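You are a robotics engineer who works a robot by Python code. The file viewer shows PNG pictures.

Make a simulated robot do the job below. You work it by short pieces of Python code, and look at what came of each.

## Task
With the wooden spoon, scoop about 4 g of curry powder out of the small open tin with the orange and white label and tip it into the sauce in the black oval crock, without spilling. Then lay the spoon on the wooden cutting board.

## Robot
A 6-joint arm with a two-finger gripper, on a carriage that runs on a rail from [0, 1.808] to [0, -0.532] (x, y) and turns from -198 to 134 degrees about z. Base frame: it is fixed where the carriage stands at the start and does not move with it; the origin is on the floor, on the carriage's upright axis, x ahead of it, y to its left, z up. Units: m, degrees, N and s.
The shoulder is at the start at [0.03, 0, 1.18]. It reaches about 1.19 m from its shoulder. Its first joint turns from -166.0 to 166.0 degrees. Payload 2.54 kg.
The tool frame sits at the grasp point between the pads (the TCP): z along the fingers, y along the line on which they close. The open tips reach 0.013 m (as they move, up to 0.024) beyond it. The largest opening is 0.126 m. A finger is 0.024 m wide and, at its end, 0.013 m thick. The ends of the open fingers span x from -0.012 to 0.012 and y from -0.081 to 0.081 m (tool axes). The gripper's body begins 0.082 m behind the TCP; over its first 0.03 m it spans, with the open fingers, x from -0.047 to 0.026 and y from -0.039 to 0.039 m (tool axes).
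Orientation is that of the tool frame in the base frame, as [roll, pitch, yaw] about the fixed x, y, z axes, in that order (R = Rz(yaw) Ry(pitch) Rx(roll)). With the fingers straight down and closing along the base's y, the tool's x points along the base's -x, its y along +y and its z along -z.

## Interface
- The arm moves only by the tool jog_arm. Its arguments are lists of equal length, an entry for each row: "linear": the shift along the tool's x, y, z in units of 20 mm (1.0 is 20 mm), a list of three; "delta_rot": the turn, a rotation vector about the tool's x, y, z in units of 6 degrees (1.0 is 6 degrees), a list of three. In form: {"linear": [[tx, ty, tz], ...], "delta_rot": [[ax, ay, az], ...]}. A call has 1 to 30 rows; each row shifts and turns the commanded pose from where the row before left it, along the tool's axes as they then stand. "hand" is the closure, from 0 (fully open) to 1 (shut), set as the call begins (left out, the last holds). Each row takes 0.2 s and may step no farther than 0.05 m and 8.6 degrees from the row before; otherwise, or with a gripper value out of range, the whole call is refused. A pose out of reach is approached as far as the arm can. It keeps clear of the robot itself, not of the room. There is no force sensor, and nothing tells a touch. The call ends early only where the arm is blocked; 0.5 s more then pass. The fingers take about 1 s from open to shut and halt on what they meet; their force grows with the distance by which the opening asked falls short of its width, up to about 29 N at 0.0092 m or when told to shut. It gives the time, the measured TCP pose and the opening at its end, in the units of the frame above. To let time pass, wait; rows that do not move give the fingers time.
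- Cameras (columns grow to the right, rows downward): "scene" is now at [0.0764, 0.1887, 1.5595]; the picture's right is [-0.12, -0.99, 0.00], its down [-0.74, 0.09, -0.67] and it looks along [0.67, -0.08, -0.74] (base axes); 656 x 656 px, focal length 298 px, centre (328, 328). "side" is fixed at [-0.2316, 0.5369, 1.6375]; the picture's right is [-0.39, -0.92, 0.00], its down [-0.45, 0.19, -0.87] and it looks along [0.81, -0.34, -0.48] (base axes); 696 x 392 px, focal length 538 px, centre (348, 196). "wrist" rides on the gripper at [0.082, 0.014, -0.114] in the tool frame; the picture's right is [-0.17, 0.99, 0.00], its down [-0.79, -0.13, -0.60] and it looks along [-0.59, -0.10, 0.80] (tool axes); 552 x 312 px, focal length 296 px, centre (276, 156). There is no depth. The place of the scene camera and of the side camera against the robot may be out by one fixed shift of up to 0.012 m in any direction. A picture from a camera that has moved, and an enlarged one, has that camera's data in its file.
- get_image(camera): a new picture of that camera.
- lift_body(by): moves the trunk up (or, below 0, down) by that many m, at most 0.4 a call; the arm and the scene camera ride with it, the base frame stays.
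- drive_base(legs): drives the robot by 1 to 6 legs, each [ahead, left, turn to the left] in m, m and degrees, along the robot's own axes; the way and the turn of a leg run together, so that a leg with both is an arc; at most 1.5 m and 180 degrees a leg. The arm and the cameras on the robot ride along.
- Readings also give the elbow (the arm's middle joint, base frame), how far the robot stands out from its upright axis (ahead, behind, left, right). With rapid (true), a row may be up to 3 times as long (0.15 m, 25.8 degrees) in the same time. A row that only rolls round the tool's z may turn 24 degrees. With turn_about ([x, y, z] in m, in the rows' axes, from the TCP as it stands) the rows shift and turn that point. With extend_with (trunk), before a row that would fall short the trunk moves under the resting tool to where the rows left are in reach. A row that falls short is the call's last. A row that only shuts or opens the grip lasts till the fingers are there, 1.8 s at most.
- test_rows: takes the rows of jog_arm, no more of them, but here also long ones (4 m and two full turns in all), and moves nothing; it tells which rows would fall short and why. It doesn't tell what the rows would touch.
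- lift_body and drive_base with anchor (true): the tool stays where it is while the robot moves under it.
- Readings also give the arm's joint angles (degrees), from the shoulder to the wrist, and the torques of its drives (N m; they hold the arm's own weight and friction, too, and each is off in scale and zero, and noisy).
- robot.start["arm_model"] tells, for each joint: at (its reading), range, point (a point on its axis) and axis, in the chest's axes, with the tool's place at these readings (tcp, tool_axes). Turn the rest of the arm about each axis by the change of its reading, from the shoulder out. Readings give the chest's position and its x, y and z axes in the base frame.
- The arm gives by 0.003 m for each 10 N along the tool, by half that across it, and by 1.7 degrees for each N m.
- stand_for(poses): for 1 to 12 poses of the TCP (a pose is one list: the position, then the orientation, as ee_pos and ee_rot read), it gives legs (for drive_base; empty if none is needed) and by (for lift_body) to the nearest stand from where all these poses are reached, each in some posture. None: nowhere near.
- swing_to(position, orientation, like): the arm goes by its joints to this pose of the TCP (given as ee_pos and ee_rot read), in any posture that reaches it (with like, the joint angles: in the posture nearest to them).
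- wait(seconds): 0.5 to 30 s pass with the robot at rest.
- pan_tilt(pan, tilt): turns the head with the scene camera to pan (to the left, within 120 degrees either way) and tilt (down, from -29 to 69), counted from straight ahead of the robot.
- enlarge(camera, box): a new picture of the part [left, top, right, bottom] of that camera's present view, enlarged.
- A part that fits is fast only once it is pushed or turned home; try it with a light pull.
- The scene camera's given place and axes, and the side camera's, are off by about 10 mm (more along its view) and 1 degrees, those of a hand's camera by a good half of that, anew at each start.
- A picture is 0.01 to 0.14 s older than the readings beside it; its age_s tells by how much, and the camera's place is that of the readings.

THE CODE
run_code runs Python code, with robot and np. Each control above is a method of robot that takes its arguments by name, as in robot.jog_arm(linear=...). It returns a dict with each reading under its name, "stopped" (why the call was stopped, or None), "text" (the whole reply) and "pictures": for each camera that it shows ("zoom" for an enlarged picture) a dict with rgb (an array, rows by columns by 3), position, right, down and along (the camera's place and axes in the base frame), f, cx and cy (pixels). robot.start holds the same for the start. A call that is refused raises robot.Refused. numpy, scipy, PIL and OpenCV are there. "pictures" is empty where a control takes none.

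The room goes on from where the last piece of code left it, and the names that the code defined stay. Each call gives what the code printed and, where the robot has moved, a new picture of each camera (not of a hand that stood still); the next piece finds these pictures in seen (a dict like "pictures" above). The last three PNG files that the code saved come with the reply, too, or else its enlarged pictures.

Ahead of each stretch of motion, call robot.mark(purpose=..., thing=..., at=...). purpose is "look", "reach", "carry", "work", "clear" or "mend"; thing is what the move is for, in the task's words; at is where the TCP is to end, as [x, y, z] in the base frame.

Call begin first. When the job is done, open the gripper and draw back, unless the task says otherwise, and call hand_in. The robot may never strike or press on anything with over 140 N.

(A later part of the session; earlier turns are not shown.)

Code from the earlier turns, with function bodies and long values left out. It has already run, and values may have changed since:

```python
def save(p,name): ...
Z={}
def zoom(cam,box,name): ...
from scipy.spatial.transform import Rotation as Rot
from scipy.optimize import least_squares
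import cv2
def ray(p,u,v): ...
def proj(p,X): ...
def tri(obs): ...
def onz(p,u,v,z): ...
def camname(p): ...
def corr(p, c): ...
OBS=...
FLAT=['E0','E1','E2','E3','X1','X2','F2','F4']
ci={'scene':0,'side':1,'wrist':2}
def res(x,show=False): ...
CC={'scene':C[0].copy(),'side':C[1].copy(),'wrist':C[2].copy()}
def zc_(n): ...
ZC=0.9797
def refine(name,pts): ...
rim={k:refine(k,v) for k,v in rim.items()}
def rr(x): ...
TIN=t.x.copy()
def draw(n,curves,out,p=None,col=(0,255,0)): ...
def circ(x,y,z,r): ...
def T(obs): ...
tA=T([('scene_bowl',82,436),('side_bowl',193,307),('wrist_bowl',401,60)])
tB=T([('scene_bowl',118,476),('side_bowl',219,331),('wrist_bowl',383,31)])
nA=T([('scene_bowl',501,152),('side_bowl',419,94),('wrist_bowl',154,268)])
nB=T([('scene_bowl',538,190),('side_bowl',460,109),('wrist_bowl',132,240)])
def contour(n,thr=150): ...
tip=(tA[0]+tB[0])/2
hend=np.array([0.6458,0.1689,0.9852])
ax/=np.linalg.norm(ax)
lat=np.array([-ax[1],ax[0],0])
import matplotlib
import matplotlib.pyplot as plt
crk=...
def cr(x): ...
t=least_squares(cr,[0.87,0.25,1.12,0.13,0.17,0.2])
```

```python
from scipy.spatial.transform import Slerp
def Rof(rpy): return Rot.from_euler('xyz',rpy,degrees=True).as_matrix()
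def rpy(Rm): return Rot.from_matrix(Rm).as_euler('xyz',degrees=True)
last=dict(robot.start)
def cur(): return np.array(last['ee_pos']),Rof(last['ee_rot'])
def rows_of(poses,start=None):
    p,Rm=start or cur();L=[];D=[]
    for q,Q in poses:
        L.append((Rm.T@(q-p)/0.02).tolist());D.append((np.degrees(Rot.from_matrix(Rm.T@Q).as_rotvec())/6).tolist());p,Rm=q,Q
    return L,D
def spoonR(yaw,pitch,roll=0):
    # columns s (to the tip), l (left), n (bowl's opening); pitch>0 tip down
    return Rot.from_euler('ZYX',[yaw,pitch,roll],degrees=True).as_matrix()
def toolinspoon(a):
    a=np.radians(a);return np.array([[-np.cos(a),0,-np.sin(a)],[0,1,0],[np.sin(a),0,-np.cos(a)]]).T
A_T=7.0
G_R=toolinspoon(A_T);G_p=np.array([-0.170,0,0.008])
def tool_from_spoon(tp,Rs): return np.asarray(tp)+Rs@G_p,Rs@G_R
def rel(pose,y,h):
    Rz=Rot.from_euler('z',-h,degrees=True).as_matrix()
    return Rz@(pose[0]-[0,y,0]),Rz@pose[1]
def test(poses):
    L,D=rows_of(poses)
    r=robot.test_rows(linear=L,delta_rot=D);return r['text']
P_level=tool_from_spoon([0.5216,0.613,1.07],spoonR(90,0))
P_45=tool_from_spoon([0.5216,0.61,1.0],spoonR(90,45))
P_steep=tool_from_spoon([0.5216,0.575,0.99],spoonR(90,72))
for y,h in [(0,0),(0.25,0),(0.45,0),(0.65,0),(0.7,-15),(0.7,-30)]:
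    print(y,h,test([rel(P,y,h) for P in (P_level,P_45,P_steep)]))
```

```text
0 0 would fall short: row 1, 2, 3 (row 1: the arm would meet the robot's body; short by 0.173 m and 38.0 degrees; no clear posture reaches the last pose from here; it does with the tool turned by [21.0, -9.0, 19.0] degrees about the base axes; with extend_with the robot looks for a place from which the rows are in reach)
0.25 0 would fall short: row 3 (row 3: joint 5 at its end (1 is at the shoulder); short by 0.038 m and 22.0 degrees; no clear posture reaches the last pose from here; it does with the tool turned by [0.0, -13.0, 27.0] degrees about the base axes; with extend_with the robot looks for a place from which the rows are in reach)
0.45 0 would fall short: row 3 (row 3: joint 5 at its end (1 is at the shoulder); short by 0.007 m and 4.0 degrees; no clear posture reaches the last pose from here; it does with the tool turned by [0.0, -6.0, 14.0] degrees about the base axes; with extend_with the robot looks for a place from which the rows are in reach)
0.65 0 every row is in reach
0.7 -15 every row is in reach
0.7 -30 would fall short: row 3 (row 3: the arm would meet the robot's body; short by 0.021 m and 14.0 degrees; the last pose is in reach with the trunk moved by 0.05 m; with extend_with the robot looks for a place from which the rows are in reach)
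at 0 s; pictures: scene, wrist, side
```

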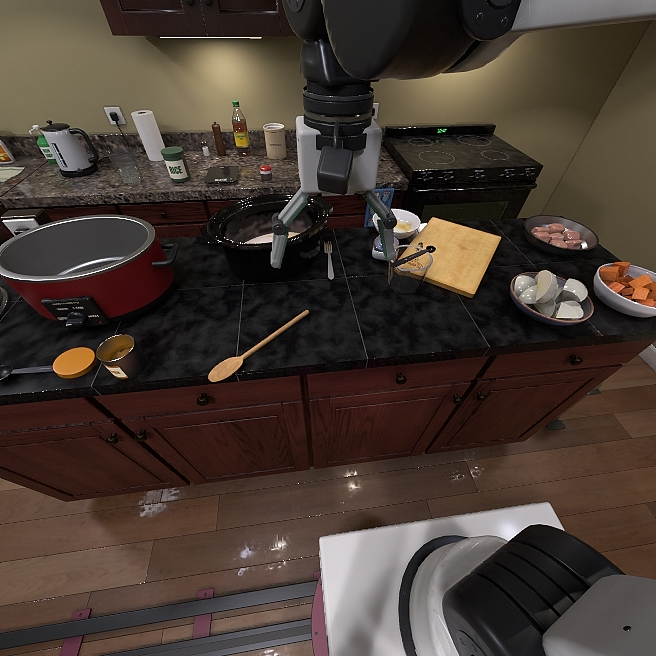

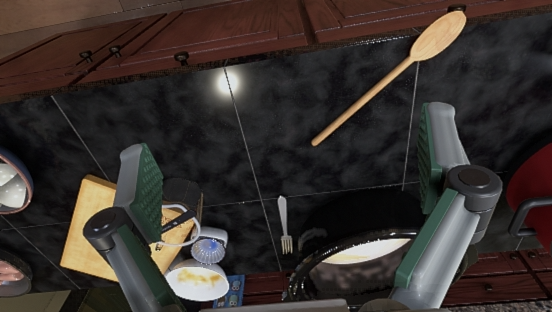

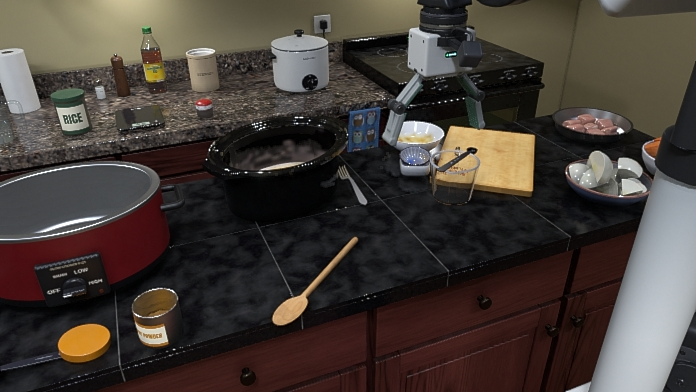

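```python
def at_bowl(B,Rs,s=-0.035): return np.asarray(B)-Rs@np.array([s,0,0])
Rg=spoonR(129.3,0)
P_grasp=tool_from_spoon([0.4596,0.3976,0.9908],Rg)
def dump(yaw,pitch,roll,B): 
    Rs=spoonR(yaw,pitch,roll);return tool_from_spoon(at_bowl(B,Rs),Rs)
start=cur()
for y,h in [(0.66,-15),(0.62,-15)]:
    print(y,h,'grasp',test([rel(P,y,h) for P in (start,P_grasp,P_45,P_steep,P_level)]))
    for yaw in (45,60,70):
      for pr in [(80,0),(65,-45),(55,-75)]:
        print(y,h,yaw,pr,test([rel(P,y,h) for P in (P_level,dump(yaw,0,0,[0.87,0.28,1.16]),dump(yaw,pr[0]/2,pr[1]/2,[0.87,0.28,1.13]),dump(yaw,*pr,[0.87,0.28,1.11]))])[:170])
print(dump(60,55,-75,[0.87,0.28,1.11]))
```

```text
0.66 -15 grasp every row is in reach
0.66 -15 45 (80, 0) would fall short: row 3, 4 (row 3: the arm is stretched; short by 0.005 m and 3.0 degrees; no clear posture reaches the last pose from here; with extend_with the robot lo
0.66 -15 45 (65, -45) every row is in reach
0.66 -15 45 (55, -75) every row is in reach
0.66 -15 60 (80, 0) would fall short: row 4 (row 4: the arm is stretched; short by 0.06 m and 28.0 degrees; no clear posture reaches the last pose from here; it does with the tool turned by 
0.66 -15 60 (65, -45) every row is in reach
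0.66 -15 60 (55, -75) every row is in reach
0.66 -15 70 (80, 0) would fall short: row 2, 3 (row 2: the arm is stretched; short by 0.014 m and 1.0 degrees; another posture of the arm reaches the last pose; with extend_with the robot lo
0.66 -15 70 (65, -45) would fall short: row 2 (row 2: the arm is stretched; short by 0.014 m and 1.0 degrees; another posture of the arm reaches the last pose; with extend_with the robot looks
0.66 -15 70 (55, -75) would fall short: row 2 (row 2: the arm is stretched; short by 0.014 m and 1.0 degrees; another posture of the arm reaches the last pose; with extend_with the robot looks
0.62 -15 grasp every row is in reach
0.62 -15 45 (80, 0) would fall short: row 4 (row 4: the arm is stretched; short by 0.075 m and 35.0 degrees; no clear posture reaches the last pose from here; with extend_with the robot look
0.62 -15 45 (65, -45) every row is in reach
0.62 -15 45 (55, -75) every row is in reach
0.62 -15 60 (80, 0) would fall short: row 4 (row 4: the arm is stretched; short by 0.024 m and 11.0 degrees; the last pose is in reach with the trunk moved by 0.05 m; with extend_with the ro
0.62 -15 60 (65, -45) every row is in reach
0.62 -15 60 (55, -75) every row is in reach
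0.62 -15 70 (80, 0) every row is in reach
0.62 -15 70 (65, -45) every row is in reach
0.62 -15 70 (55, -75) every row is in reach
(array([0.8254, 0.2183, 1.2218]), array([[-0.1956, -0.6198,  0.76  ],
       [-0.5743, -0.5558, -0.6011],
       [ 0.795 , -0.554 , -0.2472]]))
at 0 s; pictures: scene, wrist, side
```

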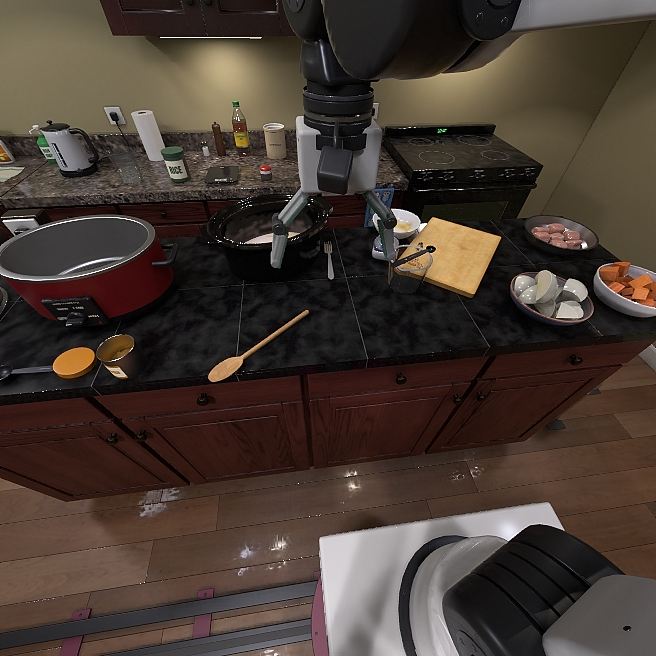

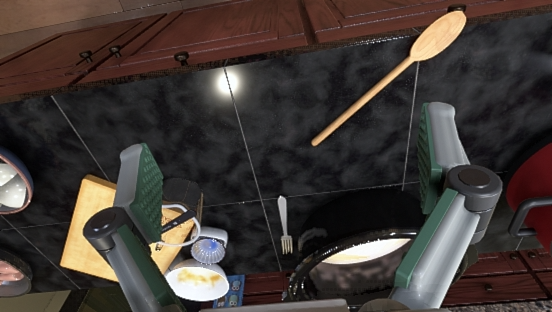

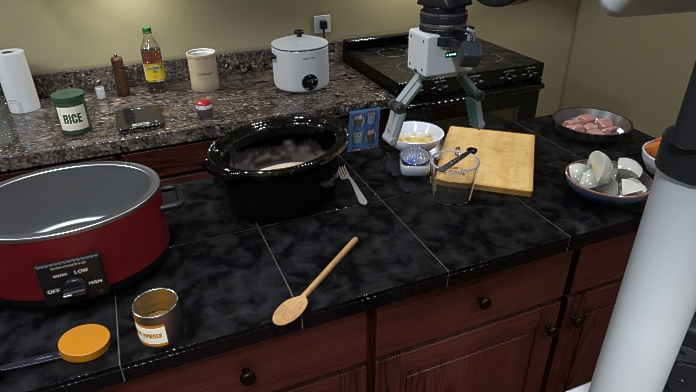

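```python
def upd(r):
    global last
    last=r
    print({k:r[k] for k in ('t','ee_pos','ee_rot','finger_gap','joint angles','robot x, y, heading','chest position','stopped') if k in r})
    return r
robot.mark(purpose='reach',thing='wooden spoon',at=[0.413,0.139,1.328])
r=upd(robot.drive_base(legs=[[0,0.65,-15]],anchor=True))
print(r['text'])
```

```text
{'t': 13.5, 'ee_pos': [0.4099, 0.1267, 1.3264], 'ee_rot': [179.9, 0.2, 179.6], 'finger_gap': 0.1243, 'joint angles': [37.3, 15.1, 0.0, 96.8, 0.2, 89.9, -52.2], 'robot x, y, heading': [0.002, 0.6315, -15.3], 'chest position': [-0.0002, 0.633, 1.1798], 'stopped': None}
t: 13.5
ee_pos: [0.4099, 0.1267, 1.3264]
ee_rot: [179.9, 0.2, 179.6]
finger_gap: 0.1243
joint angles: [37.3, 15.1, 0.0, 96.8, 0.2, 89.9, -52.2]
joint torques: [1.4, -31.41, 1.44, -22.3, 0.0, -0.3, 0.28]
elbow: [0.1009, 0.5313, 1.612]
trunk travel left (down, up): [-0.4, 0.09]
robot x, y, heading: [0.002, 0.6315, -15.3]
stands out: [0.582, 0.497, 1.39, 1.38]
chest position: [-0.0002, 0.633, 1.1798]
chest axes: [[0.9644, -0.2643, -0.0001], [0.2643, 0.9644, 0.0], [0.0001, 0.0, 1.0]]
head pan, tilt: [-6.7, 47.9]
at 14 s; pictures: scene, wrist, side
```

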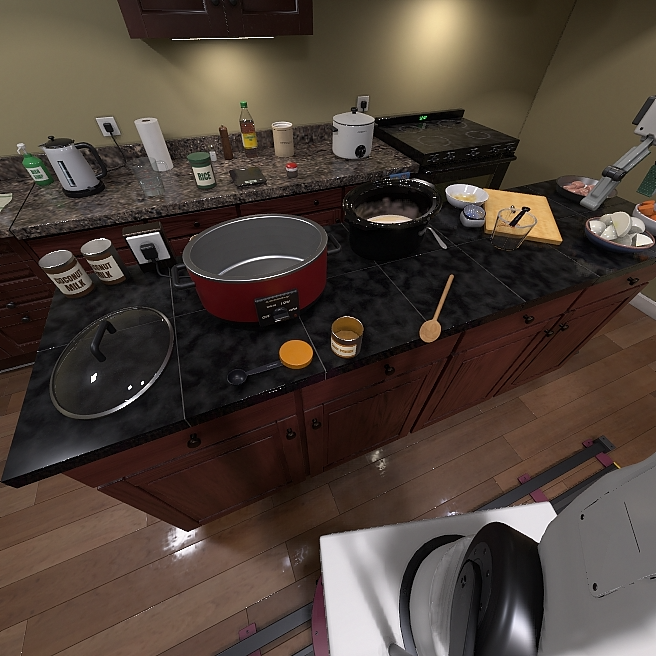

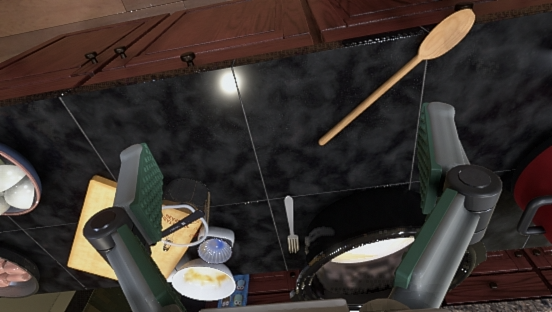

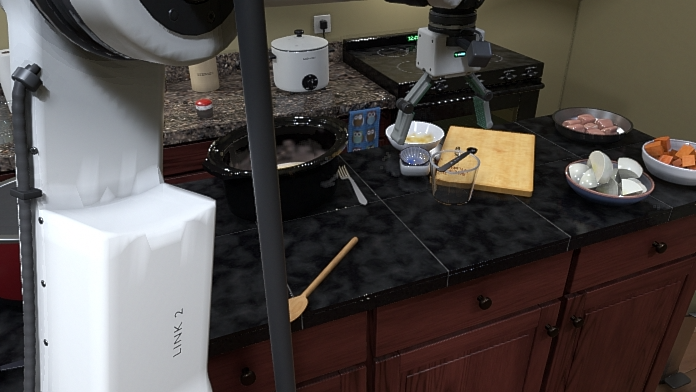

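```python
Z['scene_1']=seen['scene'];Z['wrist_1']=seen['wrist']
zoom('scene',[305,300,385,380],'scene_tin1')
zoom('scene',[365,230,515,380],'scene_spoon1')
zoom('scene',[335,160,455,280],'scene_crock1')
```

```text
scene_tin1 (656, 656, 3) {'position': array([0.1235, 0.7947, 1.5595]), 'right': array([-0.3745, -0.9272,  0.    ]), 'down': array([-0.6881,  0.2779, -0.6703]), 'along': array([ 0.6215, -0.2511, -0.7421]), 'f': 2445.5, 'cx': 188.6, 'cy': 229.6, 'age_s': 0.065}
scene_spoon1 (656, 656, 3) {'position': array([0.1235, 0.7947, 1.5595]), 'right': array([-0.3745, -0.9272,  0.    ]), 'down': array([-0.6881,  0.2779, -0.6703]), 'along': array([ 0.6215, -0.2511, -0.7421]), 'f': 1304.3, 'cx': -161.8, 'cy': 428.6, 'age_s': 0.065}
scene_crock1 (656, 656, 3) {'position': array([0.1235, 0.7947, 1.5595]), 'right': array([-0.3745, -0.9272,  0.    ]), 'down': array([-0.6881,  0.2779, -0.6703]), 'along': array([ 0.6215, -0.2511, -0.7421]), 'f': 1630.4, 'cx': -38.3, 'cy': 918.4, 'age_s': 0.065}
at 14 s; pictures: scene_tin1.png, scene_spoon1.png, scene_crock1.png
```

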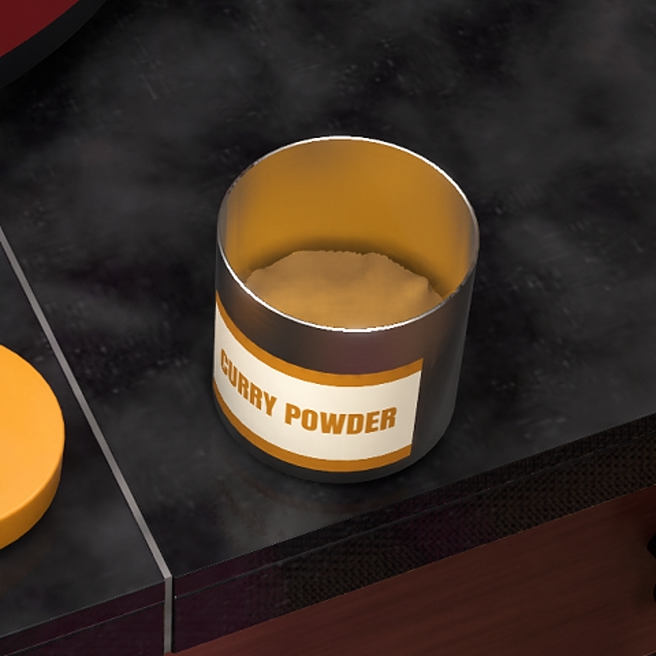

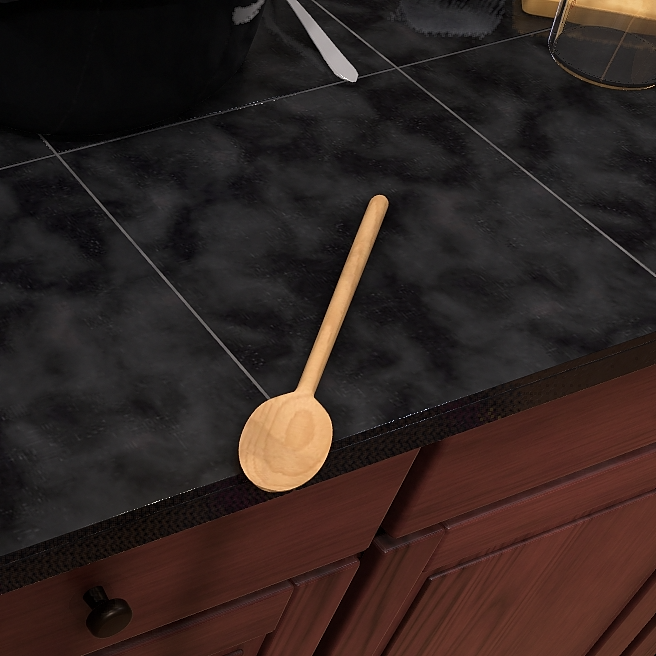

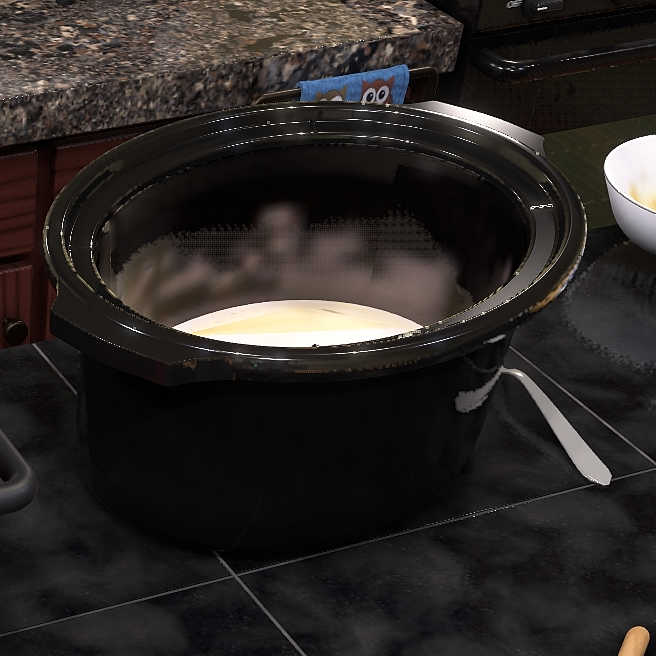

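```python
OBS['E0'].append(('scene_tin1',169,578))
OBS['X1']+= [('scene_spoon1',58,154),('scene_crock1',233,575)]
OBS['X2'].append(('scene_spoon1',398,68))
OBS['hend'].append(('scene_spoon1',379,203))
OBS['fork'].append(('scene_crock1',607,484))
rim['scene_tin1']=refine('scene_tin1',[(219,235),(228,195),(255,162),(295,143),(340,137),(390,144),(435,168),(467,203),(478,245),(466,284),(435,312),(395,327),(350,330),(300,321),(260,300),(230,268)])
def key(n): return (n.split('_')[0],)+tuple(np.round(Z[n]['position'],4))+tuple(np.round(Z[n]['along'],4))
def BA(show=False):
    global CC,DV,PT,ZC,TIN
    names=list(OBS);keys=sorted({key(n) for k in names for n,_,_ in OBS[k]}|{key(n) for n in rim})
    keys=[k for k in keys if k[0]!='side'];nk=len(keys)
    X0=np.array([tri([(zc_(n),u,v) for n,u,v in OBS[k]])[0] for k in names])
    def res(x,show=False):
        C=x[:18].reshape(3,6);zc=x[18];tin=x[19:23];D=dict(zip(keys,x[23:23+6*nk].reshape(-1,6)));P=dict(zip(names,x[23+6*nk:].reshape(-1,3)))
        cache={}
        def cam(n):
            if n not in cache: cache[n]=corr(Z[n],C[ci[n.split('_')[0]]]+D.get(key(n),0))
            return cache[n]
        r=[]
        for k in names:
            for n,u,v in OBS[k]:
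                e=(proj(cam(n),P[k])-[u,v])
                if show and abs(e).max()>2: print(k,n,e.round(1))
                r+=list(e/(1.5 if k in FLAT else 2.5))
        for n,ps in rim.items():
            for u,v in ps:
                X=onz(cam(n),u,v,tin[2]);r.append((np.hypot(X[0]-tin[0],X[1]-tin[1])-tin[3])/0.0007)
        for k in FLAT: r.append((P[k][2]-zc)/0.0003)
        for a,b in [('E0','E1'),('E1','E2'),('E2','E3'),('X1','X2'),('F2','F4')]: r.append((P[a][0]-P[b][0])/0.002)
        for a,b in [('E1','X1'),('E2','X2'),('X2','F2')]: r.append((P[a][1]-P[b][1])/0.002)
        r.append((P['KL'][1]+P['KR'][1]-2*0.1388)/0.0015)
        r.append((P['KL'][0]-P['KR'][0])/0.001);r.append((P['KL'][2]-P['KR'][2])/0.001)
        r.append((P['KL'][0]-(0.413-0.015))/0.003)
        for i,(sp,sr) in enumerate([(0.008,0.012),(0.008,0.012),(0.004,0.008)]):
            r+=list(C[i,:3]/(sp*np.array([1,1,1.5])))+list(C[i,3:]/sr)
        for k in keys: r+=list(D[k][:3]/0.0007)+list(D[k][3:]/0.002)
        return np.array(r)
    x0=np.r_[CC['scene'],CC['side'],CC['wrist'],ZC,TIN,np.zeros(6*nk),X0.ravel()]
    s=least_squares(res,x0,x_scale=0.01);res(s.x,True)
    C=s.x[:18].reshape(3,6);CC={k:C[i] for k,i in ci.items()};ZC=s.x[18];TIN=s.x[19:23]
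    DV=dict(zip(keys,s.x[23:23+6*nk].reshape(-1,6)));PT=dict(zip(names,s.x[23+6*nk:].reshape(-1,3)))
    cov=np.linalg.inv(s.jac.T@s.jac)
    print(C[:,:3],np.degrees(C[:,3:]),'ZC',ZC,'sd',np.sqrt(cov[18,18]),'cost',s.cost,'TIN',TIN)
    for k in names: print(k,PT[k],end='; ')
DV={}
def zc_(n): return corr(Z[n],CC[n.split('_')[0]]+DV.get(key(n),0))
BA()
draw('scene_tin1',[circ(*TIN),circ(TIN[0],TIN[1],ZC,TIN[3]),circ(TIN[0],TIN[1],ZC+0.025,TIN[3]-0.001)],'o1.png')
```

```text
E1 side_spoon [ 0.3 -3.4]
hend scene_spoon [-2.  -0.3]
hend wrist_spoon [-2.3  1.4]
tip wrist_spoon [0.9 2.1]
[[-0.0024  0.0013  0.0111]
 [-0.0063 -0.0012  0.0023]
 [-0.002  -0.0012 -0.0048]] [[-0.2489  0.8809  0.0635]
 [-0.7509 -0.438   0.4284]
 [-0.2827 -0.2092 -0.0777]] ZC 0.9822769812239919 sd 0.004499487882229369 cost 19.86603201989372 TIN [0.5232 0.5775 1.0524 0.0354]
E0 [0.48   0.648  0.9824]; E1 [0.4789 0.3431 0.9821]; E2 [0.4798 0.0397 0.9823]; E3 [ 0.4798 -0.2639  0.9823]; X1 [0.785  0.3437 0.9823]; X2 [0.7844 0.0398 0.9823]; F2 [1.0638 0.0385 0.9823]; F4 [ 1.0639 -0.5662  0.9823]; KL [0.3986 0.2046 1.3712]; KR [0.3987 0.0729 1.3712]; hend [0.6465 0.1673 0.987 ]; tip [0.4592 0.3951 0.9922]; fork [0.779  0.0853 0.9831]; b2 [ 0.913  -0.5208  1.003 ]; b3 [ 0.649  -0.2974  0.9985];
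at 14 s; pictures: o1.png
```

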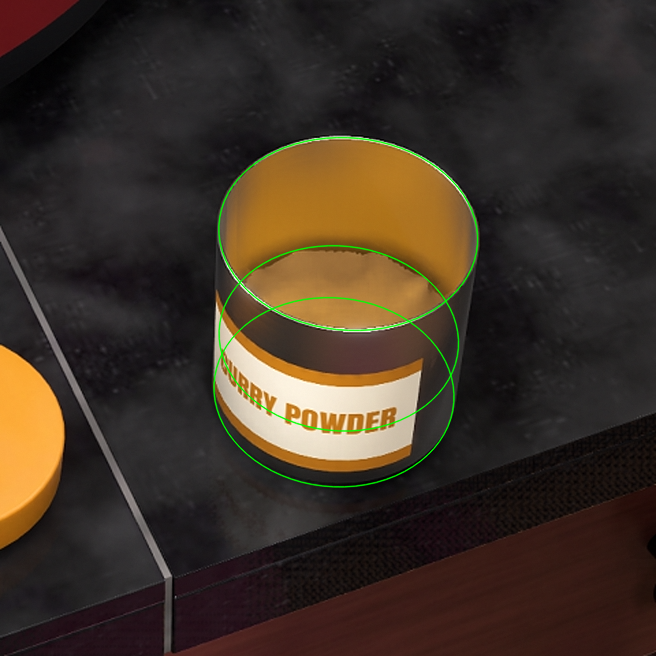

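```python
def ease(n,ramp=0.25):
    t=(np.arange(n)+0.5)/n;v=np.minimum(1,np.minimum(t,1-t)/ramp);v=np.sin(v*np.pi/2)
    return np.cumsum(v)/v.sum()
def line(P0,P1,n,ramp=0.25):
    sl=Slerp([0,1],Rot.from_matrix([P0[1],P1[1]]))
    return [(P0[0]+(P1[0]-P0[0])*u,sl(min(u,1)).as_matrix()) for u in ease(n,ramp)]
def go(poses,hand=None,check=True):
    L,D=rows_of(poses)
    print('rows',len(L),'max step mm',20*np.linalg.norm(L,axis=1).max().round(3),'deg',6*np.linalg.norm(D,axis=1).max().round(3))
    if check:
        t=robot.test_rows(linear=L,delta_rot=D)['text']
        if 'every row is in reach' not in t: print('NOT MOVED',t);return None
    kw={} if hand is None else {'hand':hand}
    r=upd(robot.jog_arm(linear=L,delta_rot=D,**kw))
    p,Rm=cur();print('err mm',((p-poses[-1][0])*1e3).round(1),'deg',np.degrees(Rot.from_matrix(Rm@poses[-1][1].T).as_rotvec()).round(2))
    return r
hd=PT['hend'];tp=PT['tip']
yaw_s=np.degrees(np.arctan2(*(tp-hd)[1::-1]));print(yaw_s)
Rg=spoonR(yaw_s,0)
g=tp-Rg[:,0]*0.168;g[2]=ZC+0.075
PRE=(g,Rg@G_R);print(PRE)
robot.mark(purpose='reach',thing='wooden spoon',at=g.tolist())
r=go(line(cur(),PRE,20,0.2),hand=0.78)
```

```text
129.41254481192183
(array([0.5659, 0.2653, 1.0573]), array([[ 0.6302, -0.7726, -0.0774],
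       [-0.7668, -0.6349,  0.0942],
       [-0.1219,  0.    , -0.9925]]))
rows 20 max step mm 19.88 deg 7.584
{'t': 18.1, 'ee_pos': [0.5664, 0.2664, 1.0568], 'ee_rot': [179.6, 6.9, -50.7], 'finger_gap': 0.0267, 'joint angles': [19.1, 34.3, 0.0, 128.7, 1.8, 96.7, -163.6], 'robot x, y, heading': [0.002, 0.6315, -15.3], 'chest position': [-0.0003, 0.6331, 1.1798], 'stopped': None}
err mm [ 0.5  1.1 -0.5] deg [-0.33  0.24 -0.06]
at 18 s; pictures: scene, wrist, side
```

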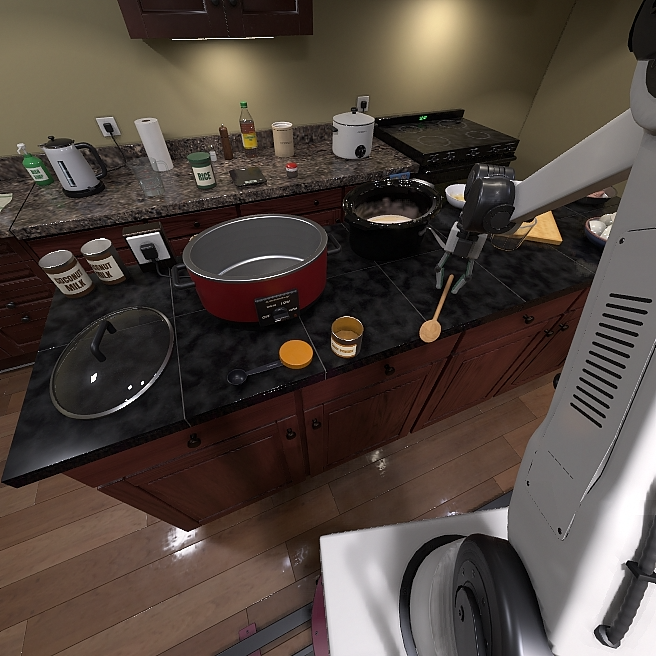

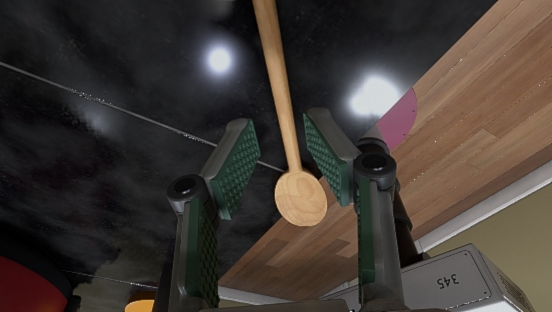

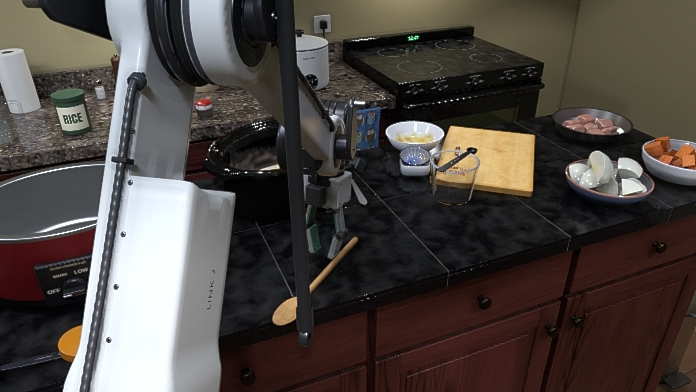

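```python
Z['wrist_2']=seen['wrist']
zoom('scene',[405,240,505,350],'scene_f2')
zoom('side',[275,190,385,280],'side_f2')
zoom('wrist',[160,95,410,240],'wrist_f2')
```

```text
scene_f2 (656, 656, 3) {'position': array([0.1233, 0.7947, 1.5596]), 'right': array([-0.3745, -0.9272,  0.    ]), 'down': array([-0.688 ,  0.2779, -0.6704]), 'along': array([ 0.6216, -0.2511, -0.742 ]), 'f': 1778.6, 'cx': -429.4, 'cy': 524.8, 'age_s': 0.075}
side_f2 (392, 696, 3) {'position': array([-0.2316,  0.5369,  1.6375]), 'right': array([-0.3878, -0.9217,  0.    ]), 'down': array([-0.4466,  0.1879, -0.8748]), 'along': array([ 0.8064, -0.3392, -0.4845]), 'f': 2345.5, 'cx': 426.4, 'cy': 26.1, 'age_s': 0.093}
wrist_f2 (312, 552, 3) {'position': array([0.616 , 0.1834, 1.1604]), 'right': array([-0.8674, -0.497 ,  0.0226]), 'down': array([-0.3475,  0.638 ,  0.6872]), 'along': array([-0.356 ,  0.5883, -0.7261]), 'f': 636.4, 'cx': 256.6, 'cy': 131.3, 'age_s': 0.063}
at 18 s; pictures: scene_f2.png, side_f2.png, wrist_f2.png
```

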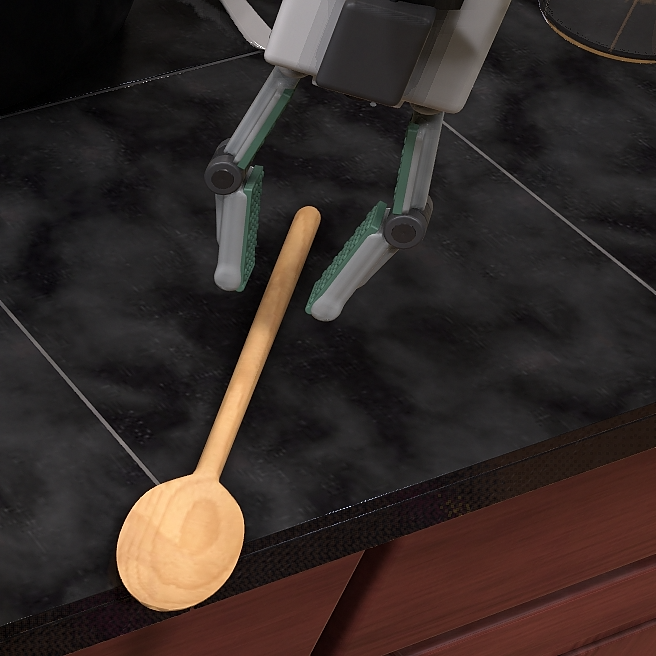

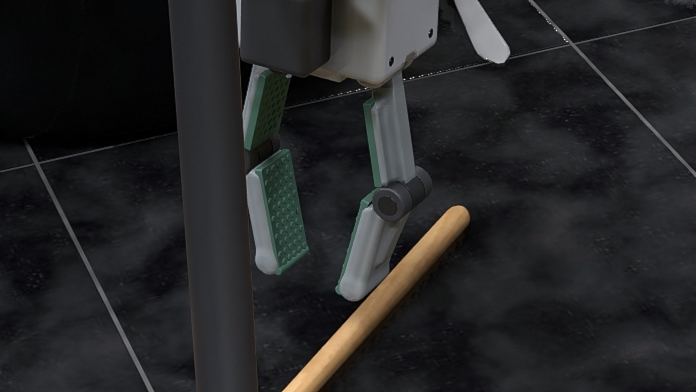

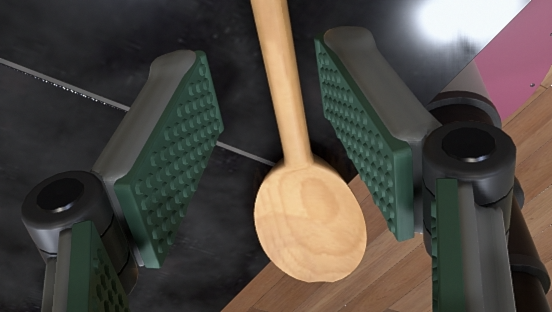

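```python
OBS['X1'].append(('side_f2',38,164));OBS['X2'].append(('side_f2',571,43))
OBS['nA']=[('scene_bowl',501,152),('side_bowl',419,94),('wrist_bowl',154,268),('wrist_f2',284,166),('scene_f2',195,473)]
OBS['nB']=[('scene_bowl',538,190),('side_bowl',460,109),('wrist_bowl',132,240),('wrist_f2',311,164),('scene_f2',219,480)]
OBS['tip'].append(('wrist_f2',325,281))
OBS['pL']=[('wrist_f2',222,130),('scene_f2',242,290),('side_f2',279,273)]
OBS['pR']=[('wrist_f2',324,112),('scene_f2',307,311),('side_f2',337,291)]
OBS['pL2']=[('wrist_f2',203,52),('side_f2',308,250)]
OBS['kR']=[('scene_f2',403,233),('side_f2',388,205)]
BA()
p,Rm=cur();print()
for k in ['pL','pR','pL2','kR','nA','nB','tip','hend']: print(k,PT[k],'tool',Rm.T@(PT[k]-p))
w=zc_('wrist_f2')
def ontool(w,u,v,axis,val,pose):
    o,d=ray(w,u,v);o=pose[1].T@(o-pose[0]);d=pose[1].T@d;return o+d*(val-o[axis])/d[axis]
for uv,x in [((203,52),0.012),((316,40),0.012),((222,130),-0.012),((324,112),-0.012),((60,194),0.014),((469,143),0.014),((127,187),0.012),((404,150),0.012)]: print(uv,ontool(w,*uv,0,x,(p,Rm)))
w=zc_('wrist_2')
im=w['rgb'].astype(int)
for v in (5,40,80,120,160):
    row=im[v,240:310];m=np.where((row[:,0]>90)&(row[:,0]-row[:,2]>25))[0]+240
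    a=onz(w,m.min(),v+.5,ZC+0.0062);b=onz(w,m.max()+1,v+.5,ZC+0.0062);c=(a+b)/2
    print(v,m.min(),m.max(),c,'w',np.linalg.norm(a-b),'tool',Rm.T@(c-p))
```

```text
E1 side_spoon [ 0.3 -3.5]
hend wrist_spoon [-2.2  1.5]
tip scene_spoon [0.6 2. ]
tip side_spoon [4.1 0. ]
tip wrist_f2 [-4.3  2.1]
nB wrist_bowl [0.8 2.3]
nB wrist_f2 [ 2.5 -1.2]
nB scene_f2 [0.8 2.6]
[[-0.0028  0.0012  0.0116]
 [-0.0061 -0.0006  0.0025]
 [-0.0017 -0.0008 -0.0044]] [[-0.2196  0.8864  0.0709]
 [-0.6991 -0.464   0.4586]
 [-0.3487 -0.2408 -0.0673]] ZC 0.9819240818464331 sd 0.004232560777898352 cost 27.403928552826137 TIN [0.5243 0.5777 1.0522 0.0354]
E0 [0.4811 0.6482 0.982 ]; E1 [0.48   0.3432 0.9817]; E2 [0.4809 0.0395 0.982 ]; E3 [ 0.4809 -0.2643  0.9819]; X1 [0.7862 0.3436 0.9819]; X2 [0.7861 0.0396 0.9819]; F2 [1.0663 0.0381 0.9819]; F4 [ 1.0664 -0.5676  0.9819]; KL [0.3991 0.2047 1.3712]; KR [0.3993 0.0729 1.3712]; hend [0.6477 0.1672 0.9868]; tip [0.4587 0.3942 0.9932]; fork [0.7803 0.0852 0.9829]; b2 [ 0.915  -0.5219  1.0027]; b3 [ 0.6505 -0.298   0.998 ]; nA [0.5161 0.3333 0.9918]; nB [0.5071 0.3264 0.9918]; pL [0.5674 0.2866 1.0402]; pR [0.5464 0.2682 1.0394]; pL2 [0.5824 0.2677 1.0375]; kR [0.5321 0.249  1.0873]; 
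pL [0.5674 0.2866 1.0402] tool [-0.0129 -0.0136  0.0182]
pR [0.5464 0.2682 1.0394] tool [-0.0119  0.0142  0.019 ]
pL2 [0.5824 0.2677 1.0375] tool [ 0.0114 -0.0133  0.0179]
kR [0.5321 0.249  1.0873] tool [-0.0118  0.0378 -0.029 ]
nA [0.5161 0.3333 0.9918] tool [-0.0752 -0.0039  0.0746]
nB [0.5071 0.3264 0.9918] tool [-0.0756  0.0074  0.0747]
tip [0.4587 0.3942 0.9932] tool [-0.1583  0.0018  0.0832]
hend [0.6477 0.1672 0.9868] tool [ 0.1357 -0.0005  0.0541]
(203, 52) [ 0.012  -0.013   0.0169]
(316, 40) [0.012  0.0143 0.0147]
(222, 130) [-0.012  -0.0133  0.0171]
(324, 112) [-0.012   0.0139  0.019 ]
(60, 194) [ 0.014  -0.0356 -0.0317]
(469, 143) [ 0.014   0.0376 -0.0317]
(127, 187) [ 0.012  -0.0238 -0.0297]
(404, 150) [ 0.012  0.027 -0.029]
5 254 273 [0.596  0.2287 0.9881] w 0.011004317667880134 tool [0.0558 0.0005 0.0624]
40 262 279 [0.5832 0.2438 0.9881] w 0.010729779882893907 tool [0.0361 0.0008 0.0648]
80 270 286 [0.566  0.2647 0.9881] w 0.011200478888731637 tool [0.0094 0.0009 0.0681]
120 279 293 [0.5445 0.2902 0.9881] w 0.011046559589283291 tool [-0.0238  0.0014  0.0721]
160 287 299 [0.518  0.3228 0.9881] w 0.010849782815585466 tool [-0.0655  0.0012  0.0771]
at 18 s; pictures: none, as the robot has not moved
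```

```python
A_T=4.0;G_R=toolinspoon(A_T)
h1=np.array([0.596,0.2287,0]);h2=np.array([0.518,0.3228,0]);d=(h2-h1)/np.linalg.norm(h2-h1)
yaw_s=np.degrees(np.arctan2(d[1],d[0]));Rg=spoonR(yaw_s,0)
g=h1+d*((PT['tip']-h1)@d-0.163);g[2]=ZC+0.0212
print(yaw_s,g)
GR=(g,Rg@G_R)
robot.mark(purpose='reach',thing='wooden spoon',at=g.tolist())
r=go(line(cur(),GR,8,0.4),hand=0.83)
print(r['joint torques'])
Z['wrist_3']=r['pictures']['wrist'] if 'wrist' in r['pictures'] else None
zoom('scene',[405,275,475,345],'scene_f3')
zoom('side',[275,225,375,300],'side_f3')
zoom('wrist',[190,90,390,200],'wrist_f3')
```

```text
129.6555196347869 [0.5628 0.2688 1.0031]
rows 8 max step mm 9.42 deg 0.516
{'t': 20.1, 'ee_pos': [0.561, 0.2696, 1.0043], 'ee_rot': [-179.7, 4.0, -50.1], 'finger_gap': 0.0197, 'joint angles': [18.9, 37.2, 0.0, 135.9, 1.3, 93.8, -164.1], 'robot x, y, heading': [0.002, 0.6315, -15.3], 'chest position': [-0.0004, 0.6331, 1.1798], 'stopped': None}
err mm [-1.8  0.8  1.2] deg [ 0.19 -0.23  0.22]
[1.53, -39.61, 1.59, -16.46, 0.23, -0.24, 0.24]
scene_f3 (656, 656, 3) {'position': array([0.1233, 0.7948, 1.5596]), 'right': array([-0.3745, -0.9272,  0.    ]), 'down': array([-0.688 ,  0.2779, -0.6704]), 'along': array([ 0.6216, -0.2511, -0.742 ]), 'f': 2794.9, 'cx': -721.6, 'cy': 496.7, 'age_s': 0.073}
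side_f3 (392, 696, 3) {'position': array([-0.2316,  0.5369,  1.6375]), 'right': array([-0.3878, -0.9217,  0.    ]), 'down': array([-0.4466,  0.1879, -0.8748]), 'along': array([ 0.8064, -0.3392, -0.4845]), 'f': 2814.6, 'cx': 468.2, 'cy': -151.6, 'age_s': 0.092}
wrist_f3 (312, 552, 3) {'position': array([0.6083, 0.19  , 1.1126]), 'right': array([-0.8626, -0.5058,  0.0081]), 'down': array([-0.3786,  0.6561,  0.6528]), 'along': array([-0.3355,  0.5601, -0.7574]), 'f': 816.3, 'cx': 237.4, 'cy': 186.4, 'age_s': 0.095}
at 20 s; pictures: scene, wrist, side, scene_f3.png, side_f3.png, wrist_f3.png
```

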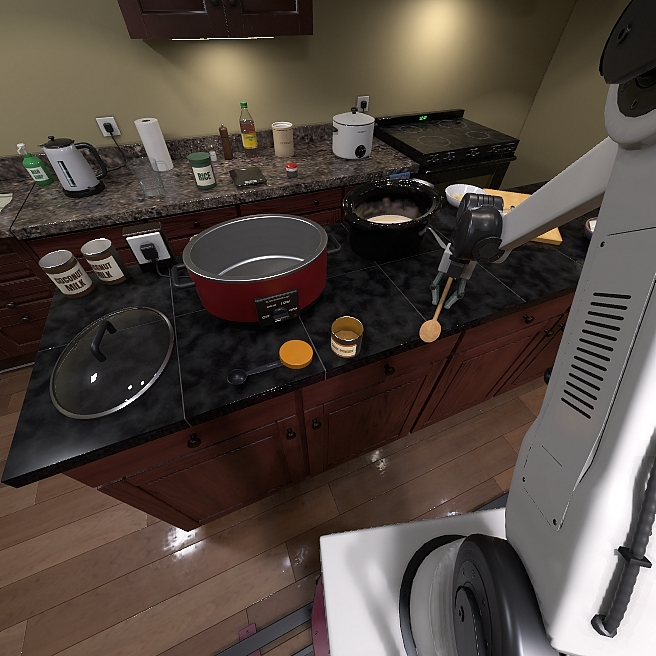

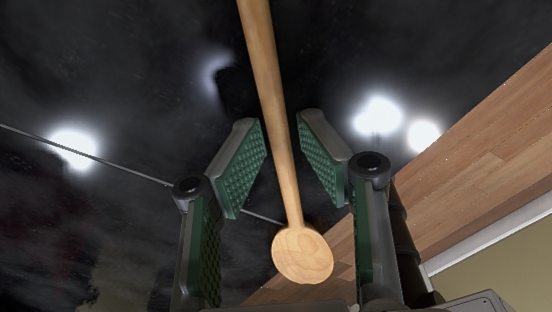

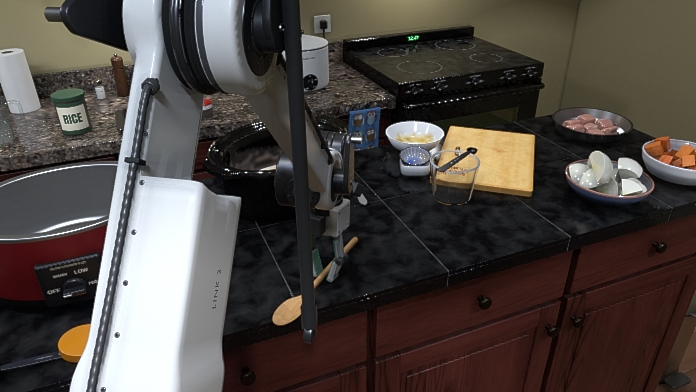

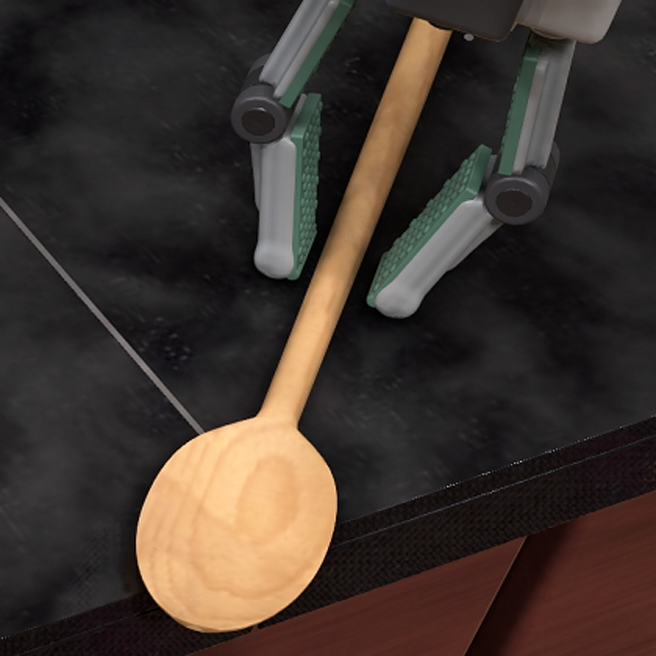

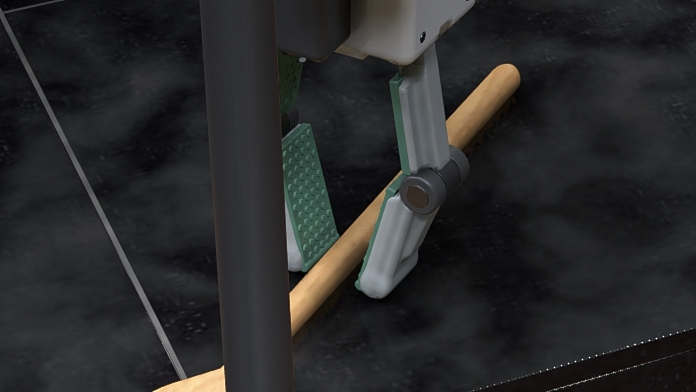

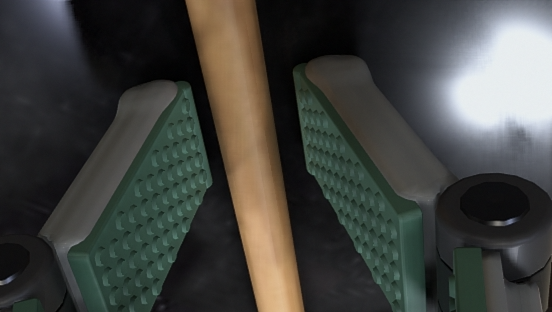

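```python
p,Rm=cur()
def edges(n,v,lo,hi,thr=70):
    im=Z[n]['rgb'].astype(int);row=im[v,lo:hi];m=np.where((row[:,0]>thr)&(row[:,0]-row[:,2]>22))[0]+lo
    return m.min(),m.max()+1
def plane(n,uvs):
    c=zc_(n);ds=np.array([ray(c,*q)[1] for q in uvs]);nn=np.linalg.svd(ds)[2][-1];return nn,nn@c['position']
w_uv=[(np.mean(edges('wrist_f3',v,170,320,45)),v+.5) for v in (10,100,200,300)]
print([edges('wrist_f3',v,170,320,45) for v in (10,100,200,300)])
s_uv=[(np.mean(edges('side_f3',v,lo,hi,50)),v+.5) for v,lo,hi in ((100,440,560),(115,440,560),(275,300,356))]
print(s_uv,[edges('side_f3',v,lo,hi,50) for v,lo,hi in ((100,440,560),(115,440,560),(275,300,356))])
c_uv=[(np.mean(edges('scene_f3',v,240,470,50)),v+.5) for v in (60,150,250,380)]
pl=[plane('wrist_f3',w_uv),plane('side_f3',s_uv),plane('scene_f3',c_uv)]
A=np.array([q[0] for q in pl]+[Rm[:,0]]);b=np.array([q[1] for q in pl]+[Rm[:,0]@p])
X=np.linalg.lstsq(A,b,rcond=None)[0];print('handle axis',X,A@X-b,'tool',Rm.T@(X-p))
for o in ([('scene_f3',297,279),('side_f3',305,270),('wrist_f3',213,183)],[('scene_f3',368,303),('side_f3',357,286),('wrist_f3',306,171)]):
    X,e=T(o);print(X,np.round(e,4),Rm.T@(X-p))
w=zc_('wrist_f3')
for v in (10,100,200,300):
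    a,b=edges('wrist_f3',v,170,320,45);o,d1=ray(w,a,v);o,d2=ray(w,b,v)
    axd=Rg[:,0];e1=d1-axd*(d1@axd);e2=d2-axd*(d2@axd);ang=np.arccos(e1@e2/np.linalg.norm(e1)/np.linalg.norm(e2))
    print(v,'diam if axis at ZC+6.2mm',2*np.sin(ang/2)*np.hypot(o[2]-ZC-0.0062,0.014))
```

```text
[(np.int64(187), np.int64(257)), (np.int64(209), np.int64(270)), (np.int64(232), np.int64(287)), (np.int64(255), np.int64(303))]
[(np.float64(484.5), 100.5), (np.float64(471.0), 115.5), (np.float64(325.5), 275.5)] [(np.int64(464), np.int64(505)), (np.int64(450), np.int64(492)), (np.int64(305), np.int64(346))]
handle axis [0.5609 0.2709 0.9897] [ 0.0005  0.0001 -0.0004 -0.    ] tool [-0.     -0.0007  0.0146]
[0.5604 0.286  0.988 ] [0.0005 0.0004 0.0008] [-0.0118 -0.01    0.0172]
[0.5449 0.2726 0.9878] [0.0005 0.0009 0.0005] [-0.0114  0.0105  0.0173]
10 diam if axis at ZC+6.2mm 0.011939041423737778
100 diam if axis at ZC+6.2mm 0.011321375596255274
200 diam if axis at ZC+6.2mm 0.01131710203998686
300 diam if axis at ZC+6.2mm 0.011079137847768946
at 20 s; pictures: none, as the robot has not moved
```

```python
p,Rm=cur()
g=p+np.array([0,0,-0.0036])+Rm[:,1]*(-0.0007)
robot.mark(purpose='reach',thing='wooden spoon',at=g.tolist())
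r=go(line(cur(),(g,Rm),2,0.4));print(r['joint torques'])
r=upd(robot.jog_arm(linear=[[0,0,0]],delta_rot=[[0,0,0]],hand=1.0));print(r['joint torques'])
zoom('scene',[405,275,475,345],'scene_f4')
zoom('side',[275,225,375,300],'side_f4')
zoom('wrist',[190,90,390,200],'wrist_f4')
```

```text
rows 2 max step mm 1.8399999999999999 deg 0.0
{'t': 20.7, 'ee_pos': [0.5608, 0.2696, 1.0041], 'ee_rot': [-179.7, 4.0, -50.2], 'finger_gap': 0.0197, 'joint angles': [19.0, 37.3, 0.0, 135.9, 1.3, 93.8, -164.0], 'robot x, y, heading': [0.002, 0.6315, -15.3], 'chest position': [-0.0007, 0.6333, 1.1799], 'stopped': None}
err mm [-0.7 -0.4  3.4] deg [ 0.   0.  -0.1]
[1.41, -36.55, 1.52, -12.38, 0.04, -0.34, 0.24]
{'t': 21.5, 'ee_pos': [0.5622, 0.2675, 1.0024], 'ee_rot': [180.0, 3.6, -50.3], 'finger_gap': 0.0, 'joint angles': [18.8, 37.3, 0.0, 136.2, 1.1, 93.6, -163.8], 'robot x, y, heading': [0.002, 0.6315, -15.3], 'chest position': [-0.0007, 0.6331, 1.1798], 'stopped': None}
[0.96, -36.41, 1.6, -13.07, 0.61, -0.39, 0.18]
scene_f4 (656, 656, 3) {'position': array([0.1228, 0.7949, 1.5596]), 'right': array([-0.3746, -0.9272,  0.    ]), 'down': array([-0.6878,  0.2779, -0.6707]), 'along': array([ 0.6218, -0.2512, -0.7418]), 'f': 2794.9, 'cx': -721.6, 'cy': 496.7, 'age_s': 0.072}
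side_f4 (392, 696, 3) {'position': array([-0.2316,  0.5369,  1.6375]), 'right': array([-0.3878, -0.9217,  0.    ]), 'down': array([-0.4466,  0.1879, -0.8748]), 'along': array([ 0.8064, -0.3392, -0.4845]), 'f': 2814.6, 'cx': 468.2, 'cy': -151.6, 'age_s': 0.091}
wrist_f4 (312, 552, 3) {'position': array([0.6082, 0.1902, 1.1105]), 'right': array([-0.8644, -0.5027,  0.0092]), 'down': array([-0.378 ,  0.6618,  0.6474]), 'along': array([-0.3316,  0.5562, -0.7621]), 'f': 816.3, 'cx': 237.4, 'cy': 186.4, 'age_s': 0.094}
at 22 s; pictures: scene, wrist, side, scene_f4.png, side_f4.png, wrist_f4.png
```

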